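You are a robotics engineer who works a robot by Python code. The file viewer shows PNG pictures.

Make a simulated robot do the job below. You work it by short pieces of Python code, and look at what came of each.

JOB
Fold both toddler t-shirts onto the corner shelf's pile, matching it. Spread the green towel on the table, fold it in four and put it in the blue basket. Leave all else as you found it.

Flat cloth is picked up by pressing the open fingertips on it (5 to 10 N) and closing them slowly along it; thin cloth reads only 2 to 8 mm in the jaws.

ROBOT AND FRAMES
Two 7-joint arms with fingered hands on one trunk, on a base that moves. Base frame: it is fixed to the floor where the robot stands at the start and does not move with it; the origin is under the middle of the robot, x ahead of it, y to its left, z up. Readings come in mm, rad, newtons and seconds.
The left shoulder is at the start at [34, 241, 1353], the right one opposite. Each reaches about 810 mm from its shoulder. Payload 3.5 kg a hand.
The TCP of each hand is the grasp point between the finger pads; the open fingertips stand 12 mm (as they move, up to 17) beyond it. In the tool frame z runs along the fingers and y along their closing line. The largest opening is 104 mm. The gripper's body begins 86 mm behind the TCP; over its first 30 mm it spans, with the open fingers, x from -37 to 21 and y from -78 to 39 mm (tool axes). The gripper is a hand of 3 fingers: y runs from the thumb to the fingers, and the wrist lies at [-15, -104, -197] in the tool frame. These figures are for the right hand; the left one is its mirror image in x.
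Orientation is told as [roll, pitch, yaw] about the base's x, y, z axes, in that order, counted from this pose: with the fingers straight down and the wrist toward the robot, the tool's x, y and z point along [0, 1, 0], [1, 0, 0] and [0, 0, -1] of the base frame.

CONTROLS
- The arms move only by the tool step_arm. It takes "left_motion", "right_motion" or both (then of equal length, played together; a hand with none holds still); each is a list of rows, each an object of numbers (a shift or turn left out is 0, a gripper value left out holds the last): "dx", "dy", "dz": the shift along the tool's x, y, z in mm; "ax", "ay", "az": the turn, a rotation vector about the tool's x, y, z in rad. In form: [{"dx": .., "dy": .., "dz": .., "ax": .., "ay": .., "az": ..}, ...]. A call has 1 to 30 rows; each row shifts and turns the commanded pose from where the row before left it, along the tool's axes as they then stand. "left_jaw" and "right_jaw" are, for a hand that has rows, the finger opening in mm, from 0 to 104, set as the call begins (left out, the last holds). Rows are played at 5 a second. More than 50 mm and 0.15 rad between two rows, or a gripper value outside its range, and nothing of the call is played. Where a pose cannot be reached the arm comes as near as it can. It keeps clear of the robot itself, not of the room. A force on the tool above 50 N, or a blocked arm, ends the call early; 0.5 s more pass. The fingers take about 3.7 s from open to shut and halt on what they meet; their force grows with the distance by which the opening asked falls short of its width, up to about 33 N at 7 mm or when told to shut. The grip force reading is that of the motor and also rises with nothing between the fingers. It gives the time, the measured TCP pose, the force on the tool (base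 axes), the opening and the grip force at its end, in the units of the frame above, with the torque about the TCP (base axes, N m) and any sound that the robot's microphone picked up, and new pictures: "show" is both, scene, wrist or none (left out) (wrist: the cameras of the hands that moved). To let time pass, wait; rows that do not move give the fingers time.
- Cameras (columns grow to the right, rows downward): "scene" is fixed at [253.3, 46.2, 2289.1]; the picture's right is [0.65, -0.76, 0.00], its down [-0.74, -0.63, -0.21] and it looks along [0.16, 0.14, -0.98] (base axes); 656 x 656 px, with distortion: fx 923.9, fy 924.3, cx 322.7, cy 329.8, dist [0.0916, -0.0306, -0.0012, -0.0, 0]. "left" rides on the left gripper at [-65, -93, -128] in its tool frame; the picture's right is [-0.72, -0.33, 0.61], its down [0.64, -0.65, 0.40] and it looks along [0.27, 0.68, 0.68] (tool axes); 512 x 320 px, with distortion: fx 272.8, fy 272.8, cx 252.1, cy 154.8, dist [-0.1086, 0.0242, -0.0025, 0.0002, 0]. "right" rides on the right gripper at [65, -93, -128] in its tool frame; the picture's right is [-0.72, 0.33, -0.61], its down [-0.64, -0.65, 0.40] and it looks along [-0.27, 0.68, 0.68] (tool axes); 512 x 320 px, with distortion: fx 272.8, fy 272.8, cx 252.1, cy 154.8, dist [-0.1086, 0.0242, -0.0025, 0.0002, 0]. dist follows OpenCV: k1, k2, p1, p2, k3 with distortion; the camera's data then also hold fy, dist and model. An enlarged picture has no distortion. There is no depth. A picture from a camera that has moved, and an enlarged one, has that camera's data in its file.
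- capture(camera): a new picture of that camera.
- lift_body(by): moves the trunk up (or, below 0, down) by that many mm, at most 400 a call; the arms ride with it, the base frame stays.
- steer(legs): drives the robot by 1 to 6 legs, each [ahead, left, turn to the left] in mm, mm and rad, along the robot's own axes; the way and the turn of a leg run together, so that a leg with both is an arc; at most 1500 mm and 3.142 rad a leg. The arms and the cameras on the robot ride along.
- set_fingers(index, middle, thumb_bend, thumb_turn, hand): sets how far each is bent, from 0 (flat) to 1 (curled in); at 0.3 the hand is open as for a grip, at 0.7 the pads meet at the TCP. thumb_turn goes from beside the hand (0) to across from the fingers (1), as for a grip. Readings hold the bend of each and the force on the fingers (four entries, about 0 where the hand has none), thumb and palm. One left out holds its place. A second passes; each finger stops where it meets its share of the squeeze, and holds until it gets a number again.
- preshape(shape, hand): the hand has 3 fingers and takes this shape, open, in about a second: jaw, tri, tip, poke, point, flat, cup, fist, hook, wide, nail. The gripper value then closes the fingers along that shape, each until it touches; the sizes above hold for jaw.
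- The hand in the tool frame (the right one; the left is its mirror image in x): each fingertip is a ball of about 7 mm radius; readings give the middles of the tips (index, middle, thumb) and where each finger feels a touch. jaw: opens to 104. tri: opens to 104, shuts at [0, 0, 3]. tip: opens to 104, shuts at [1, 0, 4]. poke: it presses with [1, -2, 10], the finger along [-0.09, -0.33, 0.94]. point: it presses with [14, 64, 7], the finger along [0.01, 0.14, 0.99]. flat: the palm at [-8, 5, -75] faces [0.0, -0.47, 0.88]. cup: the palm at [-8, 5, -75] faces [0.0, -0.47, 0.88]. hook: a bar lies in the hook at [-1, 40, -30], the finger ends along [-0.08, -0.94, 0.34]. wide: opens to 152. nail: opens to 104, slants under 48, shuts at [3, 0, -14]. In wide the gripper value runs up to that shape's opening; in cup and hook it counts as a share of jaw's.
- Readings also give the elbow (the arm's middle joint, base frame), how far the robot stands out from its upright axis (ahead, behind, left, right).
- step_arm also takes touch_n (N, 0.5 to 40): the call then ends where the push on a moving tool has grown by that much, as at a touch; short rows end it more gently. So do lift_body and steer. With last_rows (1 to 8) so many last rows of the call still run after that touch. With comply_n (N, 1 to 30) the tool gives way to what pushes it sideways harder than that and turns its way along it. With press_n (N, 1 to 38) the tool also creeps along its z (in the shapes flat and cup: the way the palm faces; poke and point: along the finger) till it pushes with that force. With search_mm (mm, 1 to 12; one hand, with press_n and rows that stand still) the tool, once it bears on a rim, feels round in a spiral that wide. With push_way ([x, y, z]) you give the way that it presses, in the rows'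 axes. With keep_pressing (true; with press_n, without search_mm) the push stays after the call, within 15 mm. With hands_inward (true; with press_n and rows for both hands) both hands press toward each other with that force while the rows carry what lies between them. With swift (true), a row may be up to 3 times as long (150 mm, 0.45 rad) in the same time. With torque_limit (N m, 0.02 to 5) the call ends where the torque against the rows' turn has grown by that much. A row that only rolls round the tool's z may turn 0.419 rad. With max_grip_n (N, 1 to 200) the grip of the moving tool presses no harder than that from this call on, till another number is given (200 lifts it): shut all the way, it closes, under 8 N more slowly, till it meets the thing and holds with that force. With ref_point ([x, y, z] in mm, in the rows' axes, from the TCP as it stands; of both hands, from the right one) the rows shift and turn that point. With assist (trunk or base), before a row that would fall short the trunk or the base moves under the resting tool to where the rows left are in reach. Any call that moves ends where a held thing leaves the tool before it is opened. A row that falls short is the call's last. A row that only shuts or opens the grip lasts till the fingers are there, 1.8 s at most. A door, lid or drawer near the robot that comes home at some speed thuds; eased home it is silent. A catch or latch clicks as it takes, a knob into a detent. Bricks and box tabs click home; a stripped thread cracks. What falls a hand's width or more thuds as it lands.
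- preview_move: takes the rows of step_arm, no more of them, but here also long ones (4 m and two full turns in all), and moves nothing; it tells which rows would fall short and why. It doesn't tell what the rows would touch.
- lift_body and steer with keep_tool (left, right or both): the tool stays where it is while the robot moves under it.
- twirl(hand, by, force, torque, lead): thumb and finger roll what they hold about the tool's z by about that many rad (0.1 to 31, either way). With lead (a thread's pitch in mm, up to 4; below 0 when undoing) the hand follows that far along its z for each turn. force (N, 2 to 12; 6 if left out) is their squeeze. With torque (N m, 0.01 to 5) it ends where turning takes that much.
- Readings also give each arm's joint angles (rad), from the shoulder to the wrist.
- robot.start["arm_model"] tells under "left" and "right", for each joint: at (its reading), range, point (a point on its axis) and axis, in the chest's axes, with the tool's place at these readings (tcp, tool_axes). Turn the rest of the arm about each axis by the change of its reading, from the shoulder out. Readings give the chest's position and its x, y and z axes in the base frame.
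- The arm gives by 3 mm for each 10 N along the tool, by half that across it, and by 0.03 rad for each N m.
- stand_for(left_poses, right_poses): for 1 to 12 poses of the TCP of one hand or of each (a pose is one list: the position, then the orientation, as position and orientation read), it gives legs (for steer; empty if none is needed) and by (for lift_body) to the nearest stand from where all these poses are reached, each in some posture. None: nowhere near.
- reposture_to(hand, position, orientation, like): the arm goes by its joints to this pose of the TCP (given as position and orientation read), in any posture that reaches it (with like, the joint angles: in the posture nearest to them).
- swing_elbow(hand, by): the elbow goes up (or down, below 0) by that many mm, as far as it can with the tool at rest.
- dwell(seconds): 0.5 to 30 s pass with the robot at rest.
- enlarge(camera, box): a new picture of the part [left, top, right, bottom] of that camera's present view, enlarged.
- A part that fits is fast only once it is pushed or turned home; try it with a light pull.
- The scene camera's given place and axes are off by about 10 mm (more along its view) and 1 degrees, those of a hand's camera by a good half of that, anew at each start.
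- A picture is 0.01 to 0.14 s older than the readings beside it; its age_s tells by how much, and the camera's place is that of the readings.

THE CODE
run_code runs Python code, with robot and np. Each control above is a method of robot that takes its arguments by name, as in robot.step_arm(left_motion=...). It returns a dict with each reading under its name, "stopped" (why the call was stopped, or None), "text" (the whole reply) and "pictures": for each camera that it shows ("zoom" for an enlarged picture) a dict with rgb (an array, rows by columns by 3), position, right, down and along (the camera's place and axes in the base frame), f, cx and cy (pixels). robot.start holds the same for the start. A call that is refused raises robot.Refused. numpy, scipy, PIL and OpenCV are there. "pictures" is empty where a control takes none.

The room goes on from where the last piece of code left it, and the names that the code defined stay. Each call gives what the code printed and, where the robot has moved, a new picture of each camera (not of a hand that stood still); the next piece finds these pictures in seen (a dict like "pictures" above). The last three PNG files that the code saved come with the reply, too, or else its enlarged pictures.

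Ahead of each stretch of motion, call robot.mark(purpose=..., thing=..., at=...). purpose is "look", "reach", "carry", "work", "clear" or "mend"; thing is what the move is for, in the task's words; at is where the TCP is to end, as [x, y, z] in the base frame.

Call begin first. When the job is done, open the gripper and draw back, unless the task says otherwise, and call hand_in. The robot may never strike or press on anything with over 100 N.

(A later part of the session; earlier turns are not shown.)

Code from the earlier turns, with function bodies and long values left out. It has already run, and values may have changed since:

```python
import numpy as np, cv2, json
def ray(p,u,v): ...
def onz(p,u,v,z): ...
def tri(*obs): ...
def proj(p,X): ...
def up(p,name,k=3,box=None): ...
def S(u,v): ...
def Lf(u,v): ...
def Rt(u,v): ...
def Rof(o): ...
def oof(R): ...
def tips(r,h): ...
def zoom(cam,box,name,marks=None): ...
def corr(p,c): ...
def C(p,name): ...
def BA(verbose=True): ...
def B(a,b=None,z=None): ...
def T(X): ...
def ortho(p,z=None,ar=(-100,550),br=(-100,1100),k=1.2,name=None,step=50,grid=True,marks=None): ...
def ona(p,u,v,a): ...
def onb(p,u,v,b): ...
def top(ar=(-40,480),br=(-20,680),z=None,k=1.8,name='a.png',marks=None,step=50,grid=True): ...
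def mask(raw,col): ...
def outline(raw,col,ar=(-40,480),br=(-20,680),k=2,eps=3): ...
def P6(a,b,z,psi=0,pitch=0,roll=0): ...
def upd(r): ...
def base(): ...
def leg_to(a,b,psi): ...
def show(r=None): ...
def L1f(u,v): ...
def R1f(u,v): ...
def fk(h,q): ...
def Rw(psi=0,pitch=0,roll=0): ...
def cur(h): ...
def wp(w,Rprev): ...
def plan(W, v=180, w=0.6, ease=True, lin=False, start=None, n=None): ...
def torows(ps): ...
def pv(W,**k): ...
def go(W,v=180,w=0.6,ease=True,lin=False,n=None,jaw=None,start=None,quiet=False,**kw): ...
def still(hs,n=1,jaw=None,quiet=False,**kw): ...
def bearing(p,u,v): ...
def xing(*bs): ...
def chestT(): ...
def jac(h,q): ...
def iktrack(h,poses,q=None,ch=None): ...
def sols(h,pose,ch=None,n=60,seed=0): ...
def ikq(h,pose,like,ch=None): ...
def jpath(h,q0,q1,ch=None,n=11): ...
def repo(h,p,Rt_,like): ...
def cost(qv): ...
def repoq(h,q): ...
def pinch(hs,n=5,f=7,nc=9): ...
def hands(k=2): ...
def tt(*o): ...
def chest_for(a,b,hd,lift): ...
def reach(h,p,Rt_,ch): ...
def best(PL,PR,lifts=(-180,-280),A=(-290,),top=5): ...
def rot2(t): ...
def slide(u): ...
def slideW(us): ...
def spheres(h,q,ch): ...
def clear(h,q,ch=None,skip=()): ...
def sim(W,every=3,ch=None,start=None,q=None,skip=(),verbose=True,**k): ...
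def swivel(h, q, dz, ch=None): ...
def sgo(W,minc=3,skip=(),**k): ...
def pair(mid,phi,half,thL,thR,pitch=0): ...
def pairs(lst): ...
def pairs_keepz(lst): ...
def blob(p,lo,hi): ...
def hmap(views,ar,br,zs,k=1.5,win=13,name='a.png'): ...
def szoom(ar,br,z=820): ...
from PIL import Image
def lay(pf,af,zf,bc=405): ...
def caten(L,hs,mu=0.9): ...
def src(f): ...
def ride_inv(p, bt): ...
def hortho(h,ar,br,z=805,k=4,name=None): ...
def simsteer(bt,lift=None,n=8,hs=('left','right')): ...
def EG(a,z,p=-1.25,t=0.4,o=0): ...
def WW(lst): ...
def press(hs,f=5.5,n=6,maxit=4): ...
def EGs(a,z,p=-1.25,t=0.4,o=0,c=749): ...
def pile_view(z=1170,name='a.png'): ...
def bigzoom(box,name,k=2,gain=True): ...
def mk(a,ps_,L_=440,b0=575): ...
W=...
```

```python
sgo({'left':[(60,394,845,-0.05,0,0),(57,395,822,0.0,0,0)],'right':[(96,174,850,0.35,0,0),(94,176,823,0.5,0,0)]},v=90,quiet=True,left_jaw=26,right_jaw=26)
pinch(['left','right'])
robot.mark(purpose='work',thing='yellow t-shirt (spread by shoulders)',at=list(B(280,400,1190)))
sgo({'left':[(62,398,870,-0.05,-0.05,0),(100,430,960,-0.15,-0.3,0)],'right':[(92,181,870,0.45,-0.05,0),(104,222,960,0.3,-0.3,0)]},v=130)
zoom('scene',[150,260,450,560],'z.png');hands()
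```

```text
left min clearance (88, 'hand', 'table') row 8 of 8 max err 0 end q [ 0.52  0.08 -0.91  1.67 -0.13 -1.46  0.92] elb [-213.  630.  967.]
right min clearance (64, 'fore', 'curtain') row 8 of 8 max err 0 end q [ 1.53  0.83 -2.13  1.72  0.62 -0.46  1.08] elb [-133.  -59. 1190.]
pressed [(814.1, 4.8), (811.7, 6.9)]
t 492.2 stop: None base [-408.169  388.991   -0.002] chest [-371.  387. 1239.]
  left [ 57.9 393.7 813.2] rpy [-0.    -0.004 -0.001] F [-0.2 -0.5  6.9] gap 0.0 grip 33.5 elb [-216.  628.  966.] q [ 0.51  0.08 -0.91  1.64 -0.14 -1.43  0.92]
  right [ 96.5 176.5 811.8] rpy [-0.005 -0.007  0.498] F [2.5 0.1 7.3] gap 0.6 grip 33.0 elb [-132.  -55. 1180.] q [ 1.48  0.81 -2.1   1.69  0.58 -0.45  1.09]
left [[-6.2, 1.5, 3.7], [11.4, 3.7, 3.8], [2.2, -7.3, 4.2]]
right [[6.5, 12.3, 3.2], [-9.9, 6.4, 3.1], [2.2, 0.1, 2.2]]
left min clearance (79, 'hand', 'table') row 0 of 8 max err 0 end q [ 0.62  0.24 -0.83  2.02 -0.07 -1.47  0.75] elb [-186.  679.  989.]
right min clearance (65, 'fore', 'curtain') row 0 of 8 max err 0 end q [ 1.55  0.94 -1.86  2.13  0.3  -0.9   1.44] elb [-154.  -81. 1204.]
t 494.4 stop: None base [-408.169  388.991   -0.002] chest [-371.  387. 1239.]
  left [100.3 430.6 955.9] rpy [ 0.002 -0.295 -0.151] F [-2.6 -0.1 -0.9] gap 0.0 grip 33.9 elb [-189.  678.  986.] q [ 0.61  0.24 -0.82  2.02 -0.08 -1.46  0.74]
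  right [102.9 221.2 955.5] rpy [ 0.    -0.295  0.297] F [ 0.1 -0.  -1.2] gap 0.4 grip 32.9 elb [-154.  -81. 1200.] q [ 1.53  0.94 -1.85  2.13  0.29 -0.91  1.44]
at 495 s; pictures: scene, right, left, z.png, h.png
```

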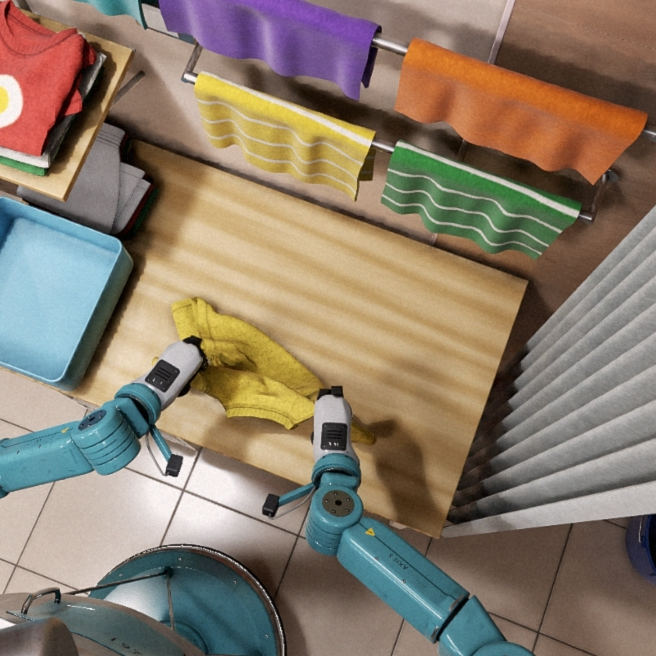

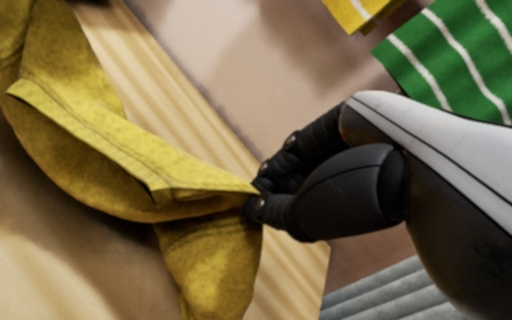

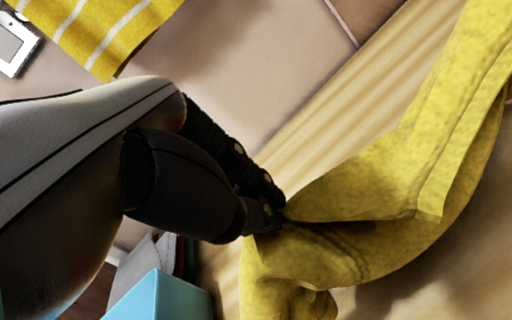

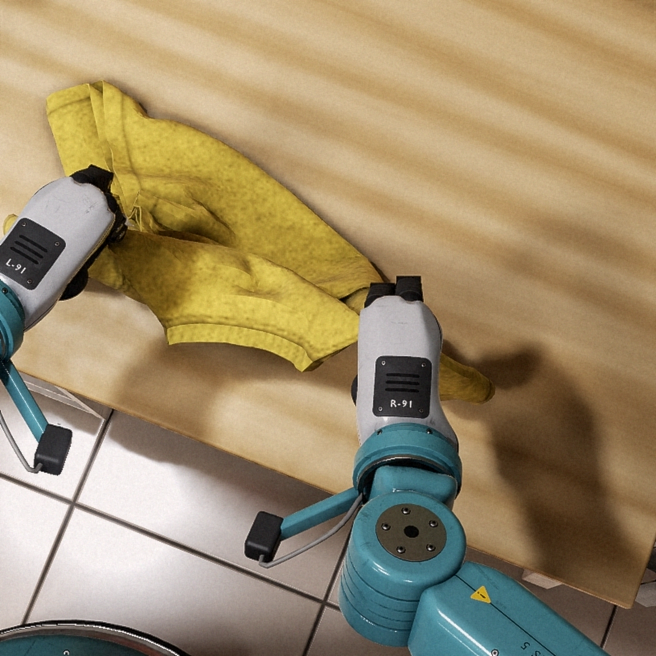

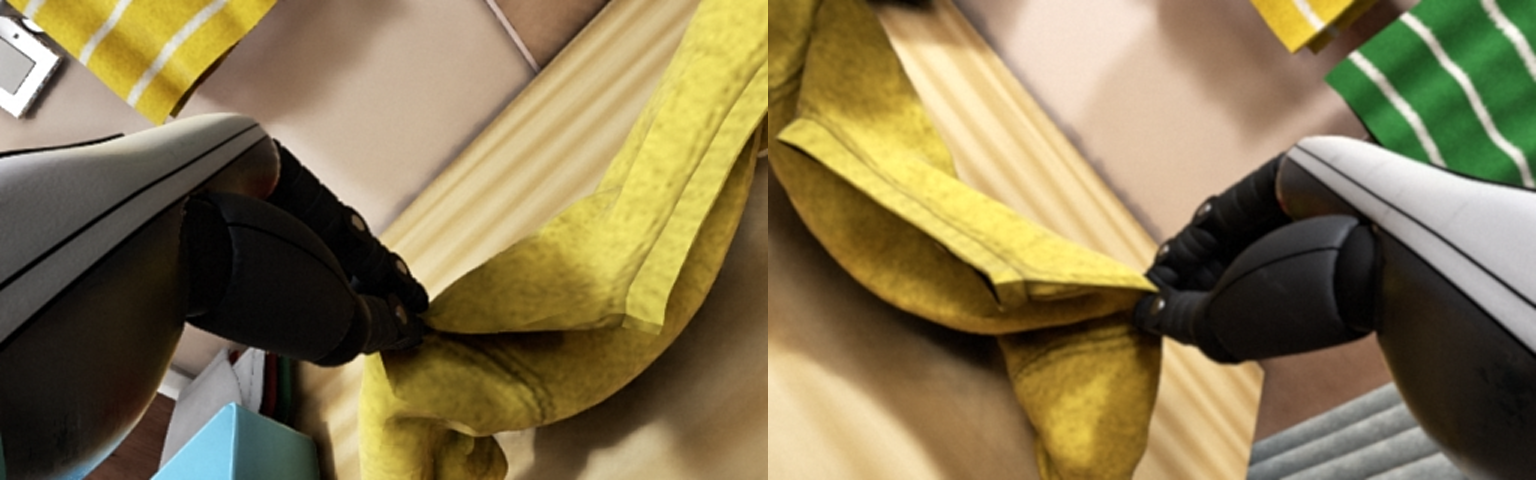

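```python
upd(robot.swing_elbow(hand='right',by=-170));show()
W={'left':[(160,490,1100,-0.2,-0.55,0),(270,512,1215,-0.22,-0.8,0)],'right':[(160,275,1104,0.25,-0.55,0),(270,294,1222,0.2,-0.8,0)]}
sgo(W,v=170)
zoom('scene',[110,120,410,420],'z.png');hands()
```

```text
t 497.2 stop: None base [-408.169  388.991   -0.002] chest [-371.  387. 1239.]
  left [100.  430.9 955.6] rpy [ 0.002 -0.295 -0.151] F [-1.6 -0.3 -1.1] gap 0.0 grip 33.7 elb [-187.  680.  988.] q [ 0.62  0.24 -0.83  2.01 -0.07 -1.47  0.75]
  right [102.4 221.4 955.4] rpy [ 0.002 -0.293  0.301] F [-0.   0.2 -0.4] gap 0.4 grip 33.1 elb [-222.  -40. 1035.] q [ 0.57  0.72 -0.68  2.13  0.37 -1.14  0.65]
left min clearance (99, 'fing', 'towelY') row 11 of 11 max err 0 end q [ 1.08  0.34 -0.53  1.73  0.23 -1.05  0.49] elb [ -97.  713. 1096.]
right min clearance (101, 'fing', 'towelY') row 11 of 11 max err 0 end q [ 1.16  0.31 -0.66  1.7   0.16 -1.09  0.62] elb [ -85.   72. 1113.]
t 500.0 stop: None base [-408.169  388.991   -0.002] chest [-371.  387. 1239.]
  left [ 270.1  511.9 1215.3] rpy [ 0.    -0.803 -0.218] F [-5.2 -2.1 -2.2] gap 0.0 grip 32.4 elb [ -97.  710. 1094.] q [ 1.08  0.32 -0.52  1.73  0.22 -1.05  0.48]
  right [ 270.2  293.9 1222.4] rpy [ 0.002 -0.801  0.198] F [ 1.   0.5 -0.9] gap 0.4 grip 32.8 elb [ -85.   76. 1110.] q [ 1.15  0.29 -0.64  1.7   0.15 -1.09  0.6 ]
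at 501 s; pictures: scene, right, left, z.png, h.png
```

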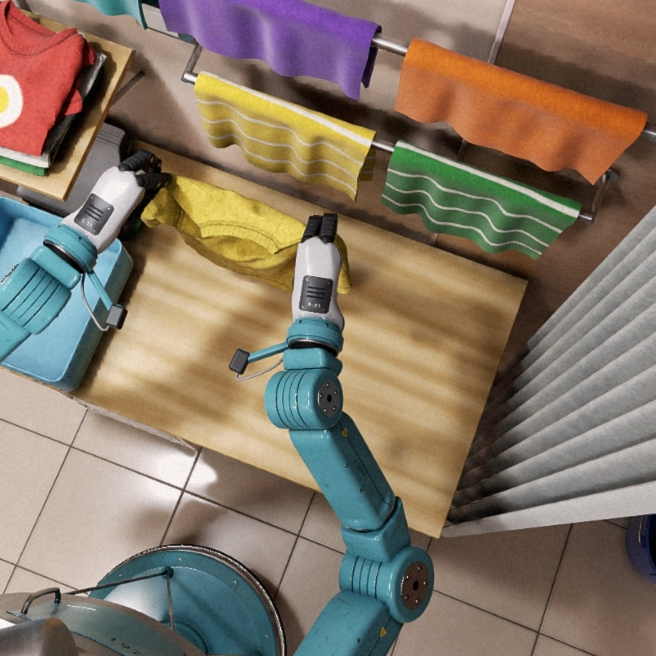

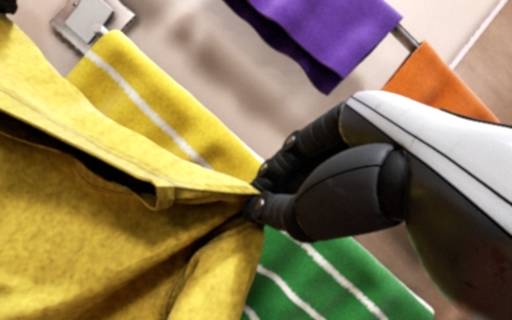

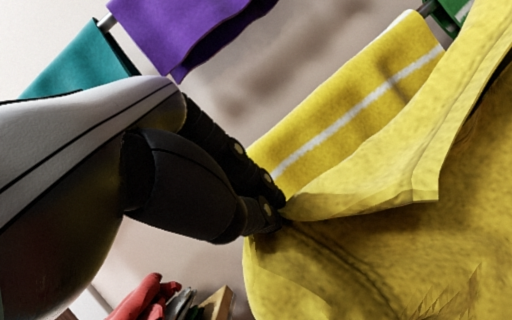

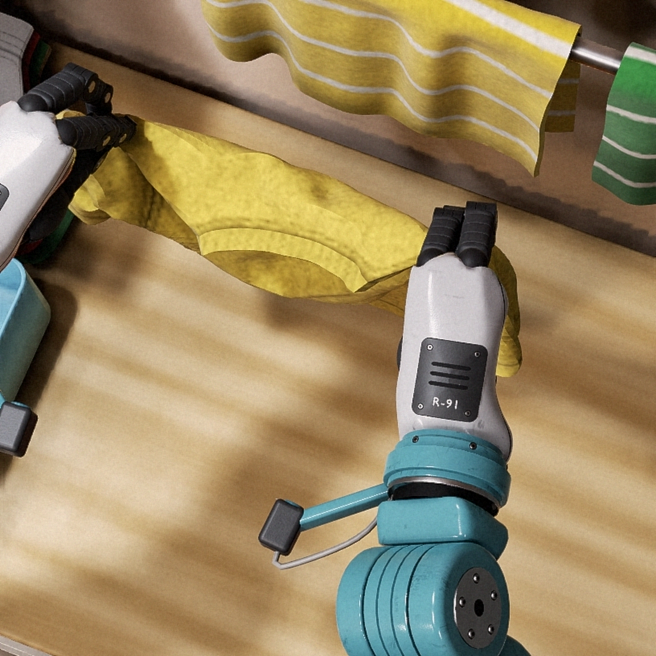

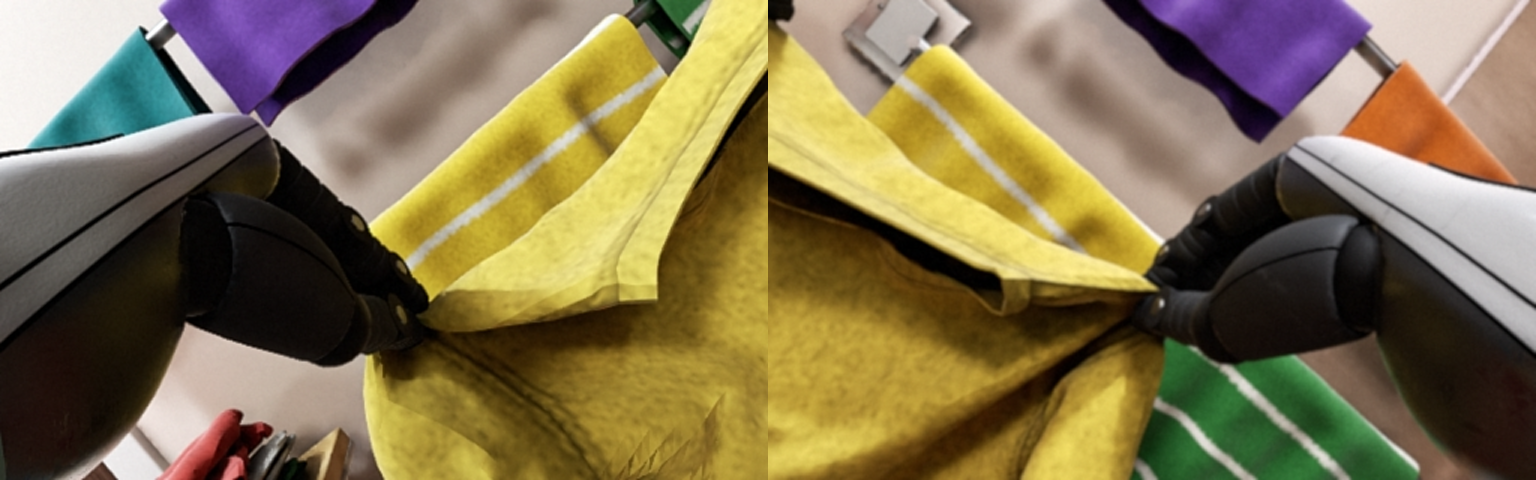

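```python
go({'left':[(275,520,1212,-0.22,-0.8,0)],'right':[(275,286,1220,0.2,-0.8,0)]},n=6,touch_n=4)
raw=top((180,420),(200,620),z=870,k=2.6,name='a.png')
hands()
```

```text
t 504.3 stop: None base [-408.169  388.991   -0.002] chest [-371.  387. 1239.]
  left [ 275.   520.3 1212. ] rpy [ 0.    -0.803 -0.216] F [-4.8 -2.8 -2.5] gap 0.0 grip 33.2 elb [ -99.  715. 1094.] q [ 1.07  0.34 -0.52  1.71  0.24 -1.02  0.47]
  right [ 274.6  285.6 1219.2] rpy [ 0.002 -0.803  0.198] F [ 0.4  1.8 -0.7] gap 0.4 grip 32.6 elb [ -87.   70. 1109.] q [ 1.14  0.31 -0.63  1.69  0.17 -1.06  0.59]
at 505 s; pictures: scene, right, left, a.png, h.png
```

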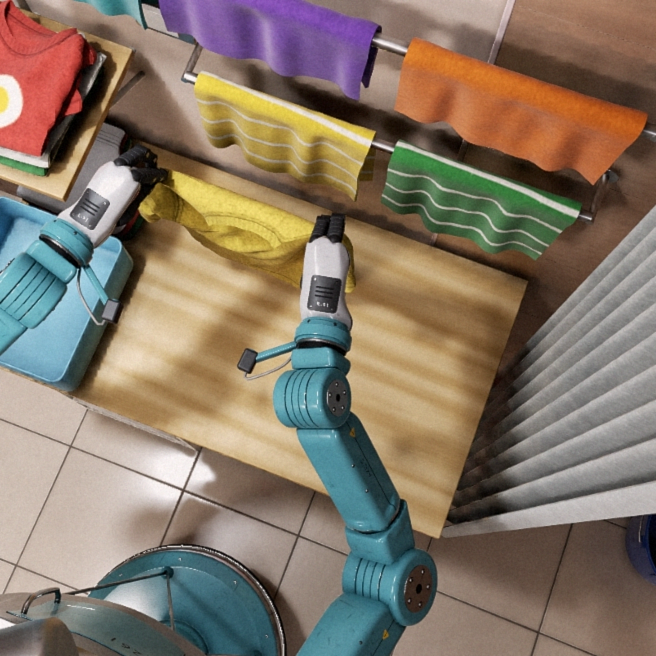

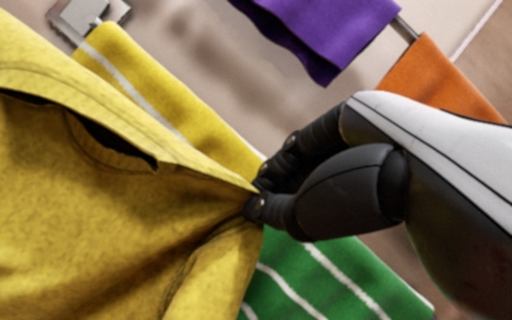

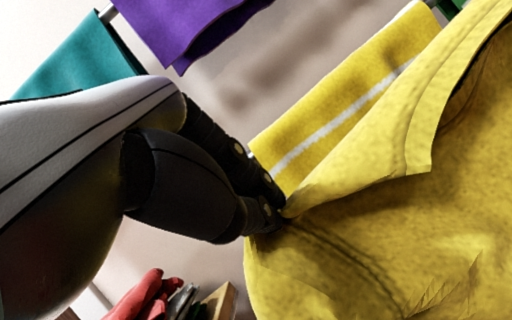

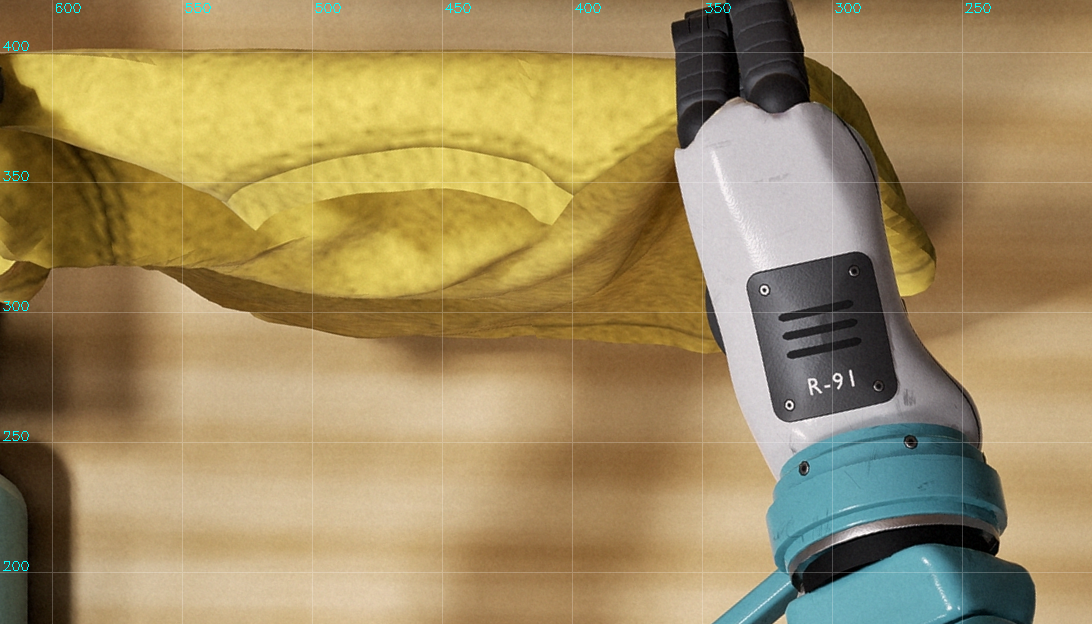

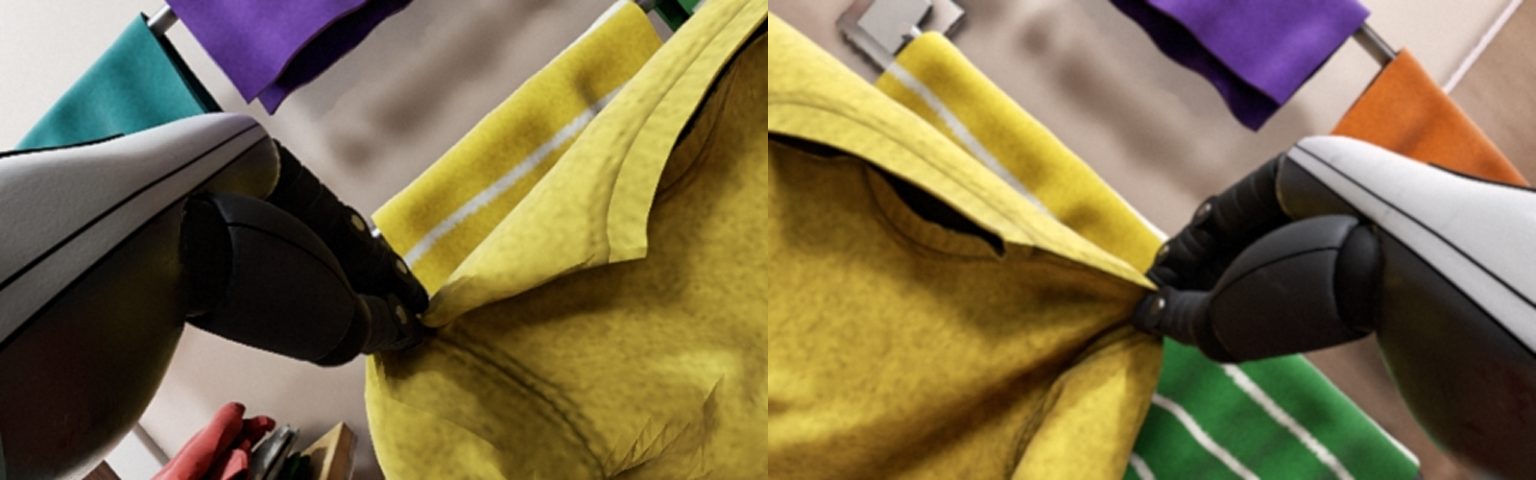

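```python
pl=robot.capture(camera='left')['pictures']['left']
import cv2
def eq(im,c=3.0):
    lab=cv2.cvtColor(np.ascontiguousarray(im),cv2.COLOR_RGB2LAB); lab[...,0]=cv2.createCLAHE(c,(3,3)).apply(lab[...,0]); return cv2.cvtColor(lab,cv2.COLOR_LAB2RGB)
Image.fromarray(eq(pl['rgb'][150:320,240:512])).resize((1360,850),Image.LANCZOS).save('z.png')
bigzoom([120,150,250,280],'z2.png',1.5);
```

```text
at 505 s; pictures: z.png, z2.png
```

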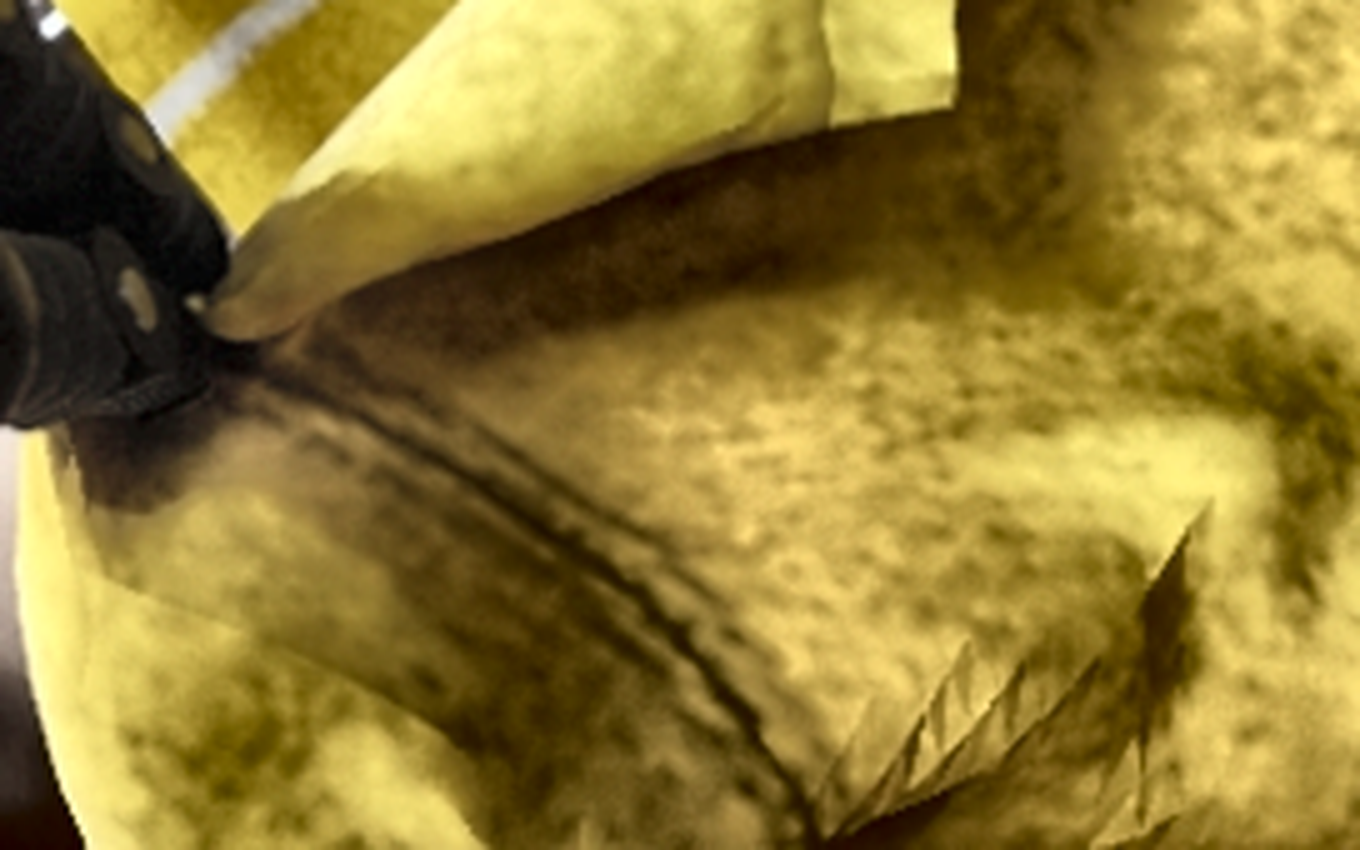

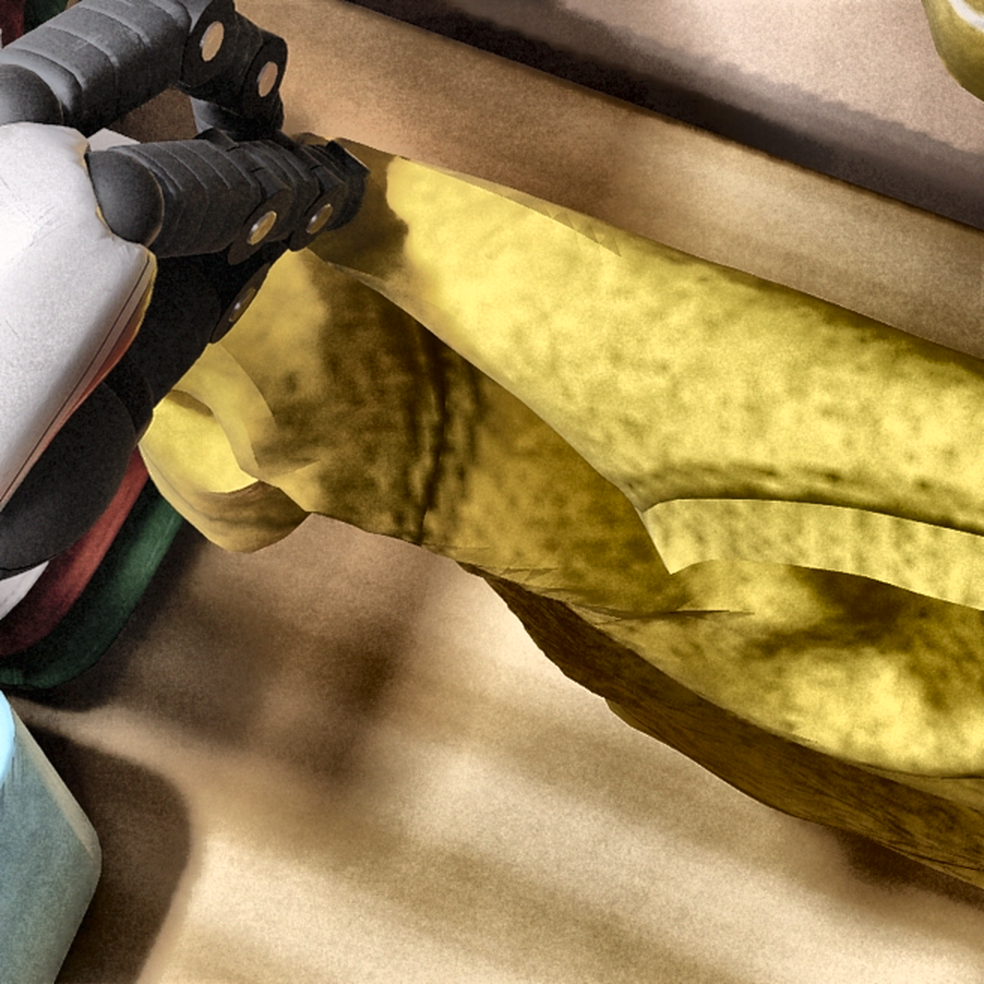

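```python
def rows_from(h,ds):
    R=cur(h)[1]; return [dict(zip(('dx','dy','dz'),map(float,R.T@np.array(d,float)))) for d in ds]
R=cur('left')[1]; print(np.round(R,2))
ds=[(-60,0,45),(0,0,0),(65,0,-75),(0,0,0),(-55,0,60),(50,0,-30),(0,0,0),(0,0,0),(0,0,0)]
L=rows_from('left',ds);Rr=rows_from('right',ds)
print(robot.preview_move(left_motion=L,right_motion=Rr)['text'][:200])
upd(robot.step_arm(left_motion=L,right_motion=Rr,swift=True));show()
upd(robot.dwell(seconds=1.0))
raw=top((180,420),(200,620),z=870,k=2.6,name='a.png')
hands()
```

```text
[[ 0.21  0.68  0.7 ]
 [ 0.98 -0.15 -0.15]
 [-0.    0.72 -0.69]]
every row is in reach
left fingertips at the last pose, as now bent (base frame): [[469.0, 512.0, 1210.0], [469.0, 530.0, 1211.0], [463.0, 519.0, 1204.0]]
right fingertips at the last pose, as now ben
t 507.5 stop: None base [-408.169  388.991   -0.002] chest [-370.  387. 1239.]
  left [ 274.9  520.1 1210.9] rpy [-0.002 -0.799 -0.223] F [-4.7 -2.2 -1.9] gap 0.0 grip 32.8 elb [ -99.  716. 1094.] q [ 1.07  0.35 -0.52  1.71  0.26 -1.02  0.46]
  right [ 274.8  285.4 1219.1] rpy [ 0.002 -0.803  0.198] F [ 0.3 -0.1 -0.9] gap 0.1 grip 33.3 elb [ -86.   69. 1110.] q [ 1.15  0.32 -0.64  1.69  0.17 -1.06  0.6 ]
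at 510 s; pictures: scene, a.png, h.png
```

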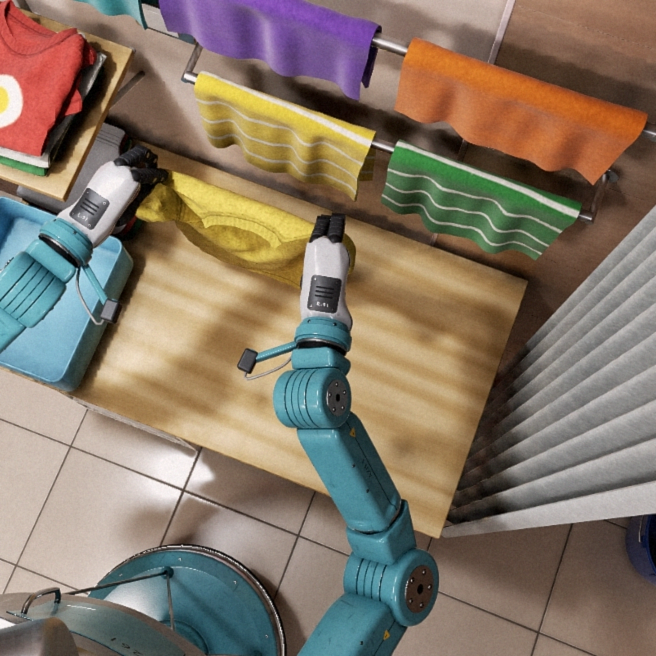

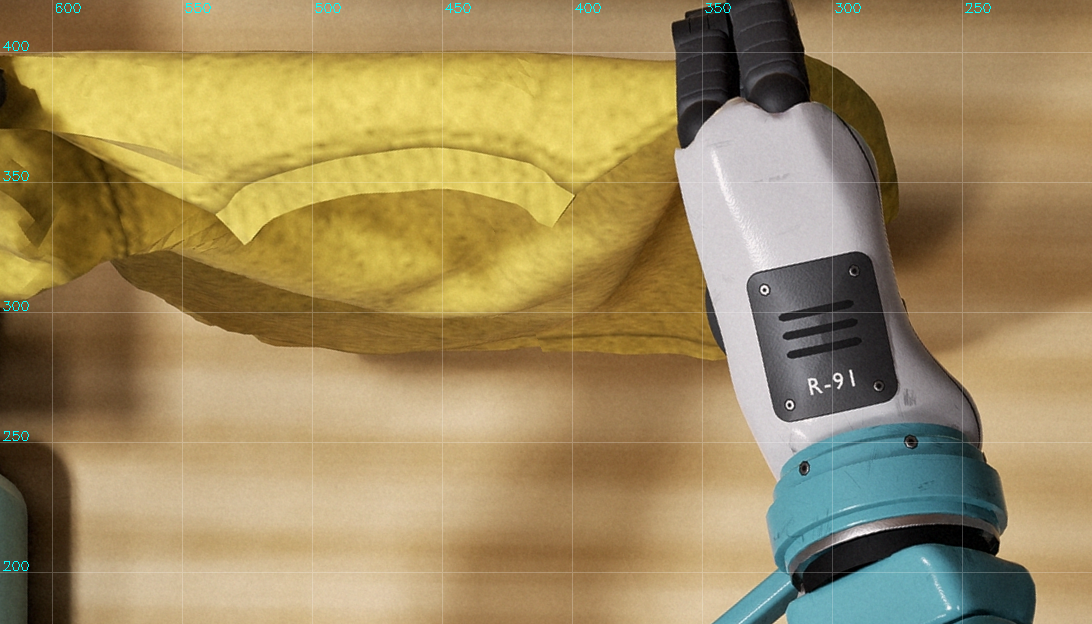

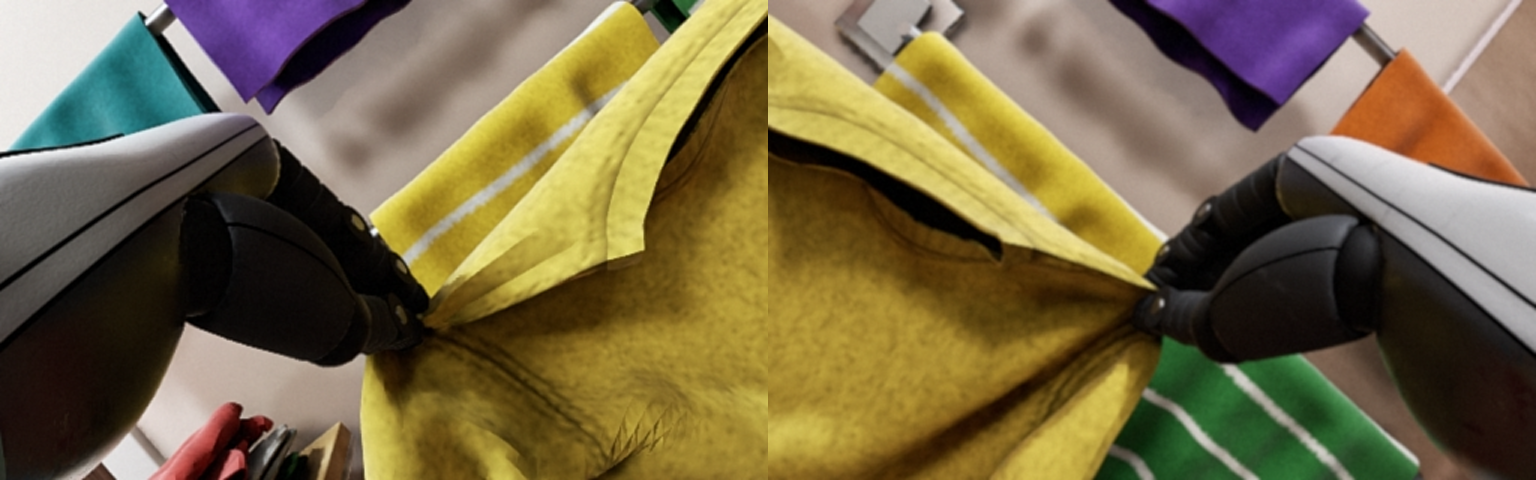

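```python
L_=348; a0=364; bl_,br2=521,286
pts=[(a0-d,802+h) for d,h in caten(L_,[336,302,250,175,100,45],mu=0.8)]
print(np.round(pts))
robot.mark(purpose='work',thing='yellow t-shirt (lay flat, face down)',at=list(B(22,403,830)))
ps_=[-0.9,-0.9,-0.85,-0.8,-0.75,-0.7]
sgo({'left':[(a0,bl_,1168,-0.22,-0.9,0)],'right':[(a0,br2,1175,0.2,-0.9,0)]},v=80,minc=-8,quiet=True)
dz=[3,3,2,1,0,0];da=[0,1,2,3,3,3]
W={'left':[(a0-3,bl_,1148,-0.22,-0.9,0)]+[(a+x,bl_,z-d,-0.22,p,0) for (a,z),p,d,x in zip(pts,ps_,dz,da)],'right':[(a0-3,br2,1155,0.2,-0.9,0)]+[(a-x,br2,z+d,0.2,p,0) for (a,z),p,d,x in zip(pts,ps_,dz,da)]}
sgo(W,v=140,minc=-8)
raw=top((-80,450),(130,680),z=808,k=2,name='a.png')
hands()
```

```text
[[ 331. 1138.]
 [ 267. 1104.]
 [ 192. 1052.]
 [ 111.  977.]
 [  54.  902.]
 [  26.  847.]]
left min clearance (8, 'fing', 'towelY') row 8 of 8 max err 0 end q [ 1.12  0.23 -0.54  1.23  0.18 -0.55  0.42] elb [ -85.  683. 1101.]
right min clearance (8, 'fing', 'towelY') row 8 of 8 max err 0 end q [ 1.17  0.2  -0.65  1.21  0.04 -0.6   0.62] elb [ -77.  104. 1113.]
left min clearance (8, 'fing', 'towelY') row 0 of 19 max err 0 end q [-0.25  0.24 -0.34  2.01 -0.53 -0.32  0.64] elb [-427.  689.  950.]
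right min clearance (7, 'fing', 'towelY') row 0 of 19 max err 0 end q [-0.17  0.3  -0.55  2.   -0.89 -0.49  1.03] elb [-407.   72.  948.]
t 516.9 stop: None base [-408.169  388.991   -0.002] chest [-371.  387. 1240.]
  left [ 31.8 519.3 844.4] rpy [ 0.    -0.703 -0.221] F [-4.  -0.3 -1.1] gap 0.0 grip 33.4 elb [-425.  686.  950.] q [-0.24  0.22 -0.34  2.   -0.52 -0.3   0.63]
  right [ 24.5 287.2 845.4] rpy [ 0.002 -0.703  0.198] F [ 0.8  0.9 -0.4] gap 0.1 grip 32.9 elb [-405.   71.  949.] q [-0.17  0.3  -0.56  1.99 -0.92 -0.48  1.06]
at 517 s; pictures: scene, right, left, a.png, h.png
```

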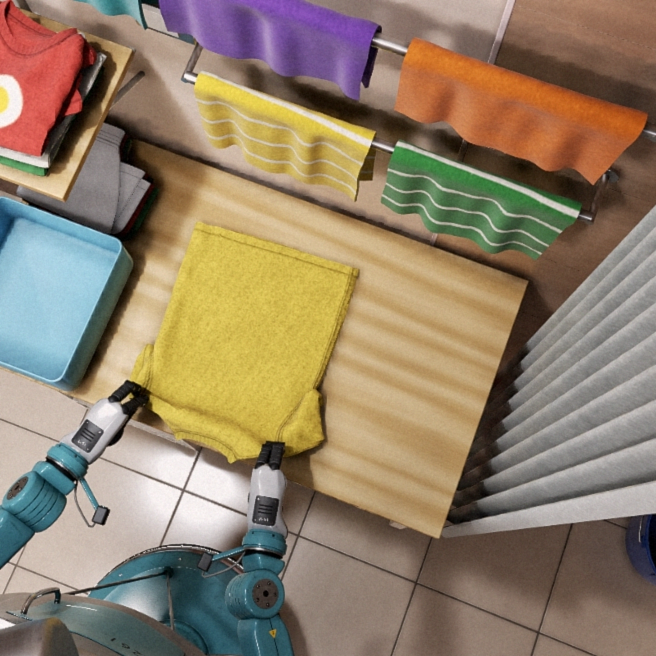

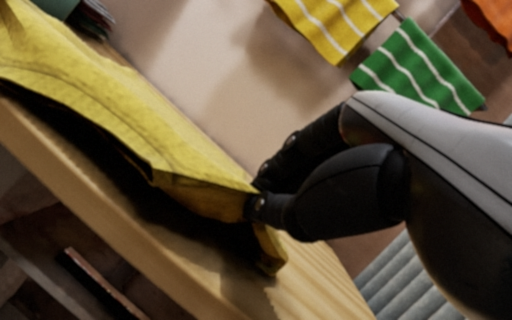

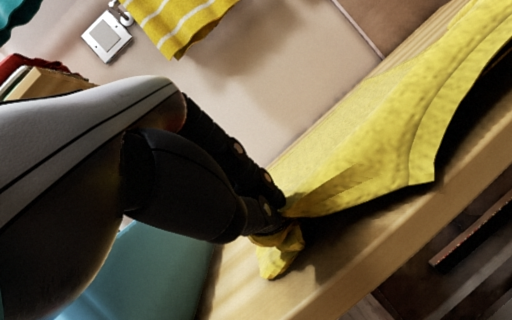

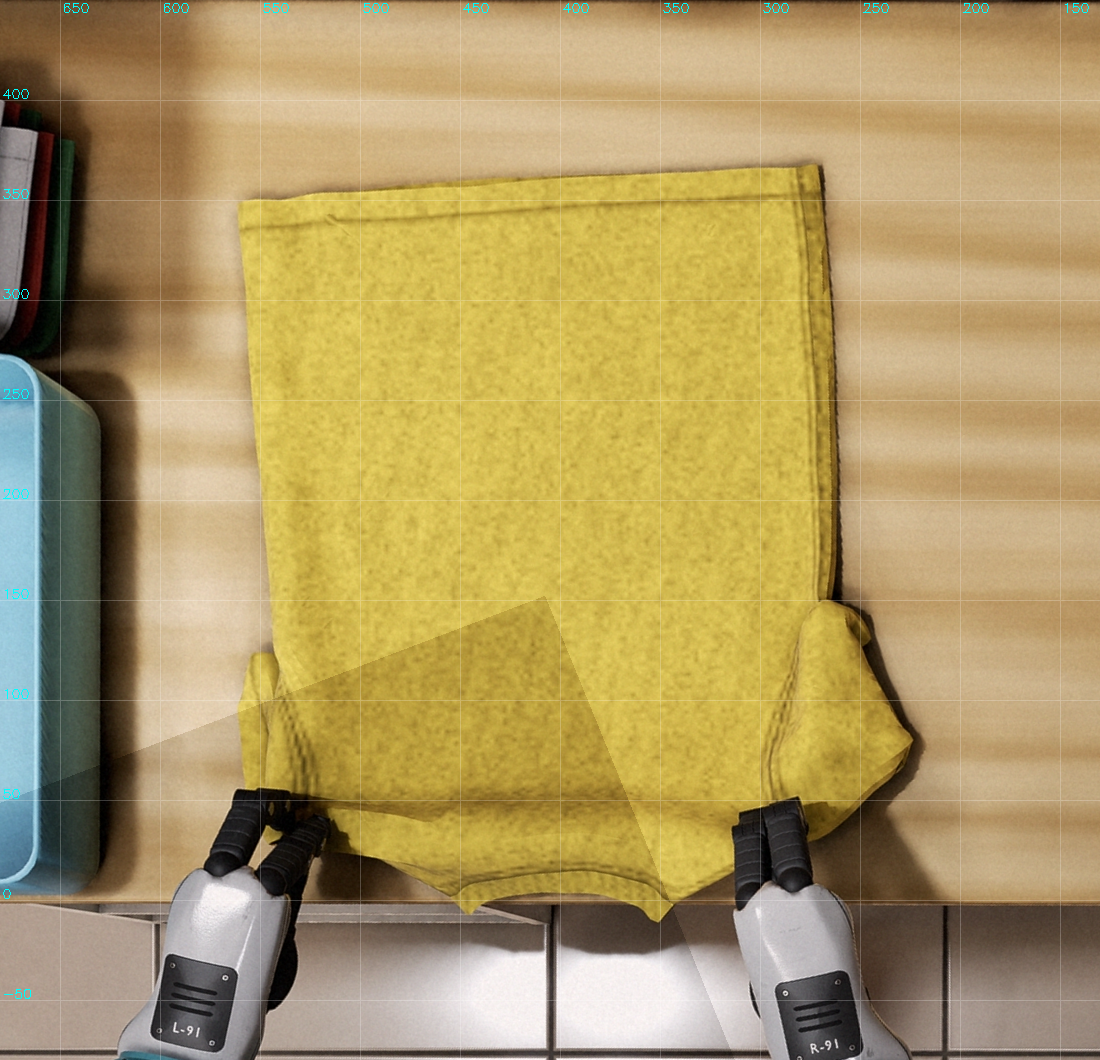

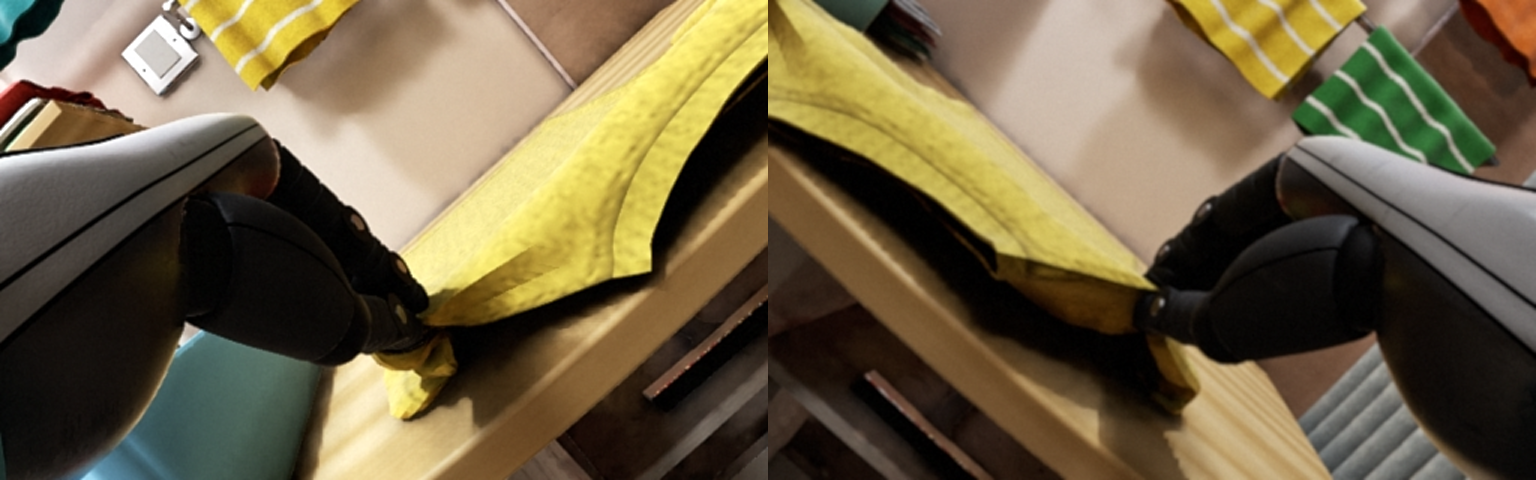

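```python
sgo({'left':[(16,530,822,-0.22,-0.55,0)],'right':[(0,298,820,0.2,-0.55,0)]},v=50,quiet=True)
robot.mark(purpose='clear',thing='yellow t-shirt',at=list(B(-5,415,890)))
still(['left','right'],n=3,jaw=30,quiet=True)
sgo({'left':[(2,533,845,-0.3,-0.5,0),(-15,530,895,-0.5,-0.3,0)],'right':[(-14,295,845,0.3,-0.5,0),(-15,290,895,0.6,-0.3,0)]},v=120)
raw=top((-80,400),(170,640),z=806,k=2.3,name='a.png')
hands()
```

```text
left min clearance (54, 'hand', 'basket') row 5 of 5 max err 0 end q [-0.22  0.33 -0.4   2.03 -0.4  -0.49  0.62] elb [-416.  715.  955.]
right min clearance (82, 'hand', 'table') row 5 of 5 max err 0 end q [-0.14  0.33 -0.65  2.01 -0.74 -0.65  0.94] elb [-399.   64.  950.]
left min clearance (55, 'hand', 'basket') row 0 of 6 max err 0 end q [ 0.09  0.77 -0.57  2.36  0.23 -0.94  0.5 ] elb [-329.  827. 1010.]
right min clearance (82, 'hand', 'table') row 0 of 6 max err 0 end q [ 0.29  0.75 -0.8   2.32  0.21 -0.96  0.55] elb [-287.  -44. 1010.]
t 521.9 stop: None base [-408.169  388.991   -0.002] chest [-371.  387. 1239.]
  left [-14.1 530.3 893.9] rpy [ 0.    -0.302 -0.499] F [-2.5  0.8 -0.5] gap 29.8 grip 0.0 elb [-332.  825. 1008.] q [ 0.08  0.76 -0.56  2.35  0.23 -0.94  0.49]
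  right [-14.1 290.  894.8] rpy [-0.002 -0.302  0.597] F [ 0.4 -0.  -1. ] gap 31.0 grip 0.1 elb [-289.  -42. 1008.] q [ 0.28  0.74 -0.79  2.32  0.21 -0.96  0.55]
at 522 s; pictures: scene, right, left, a.png, h.png
```

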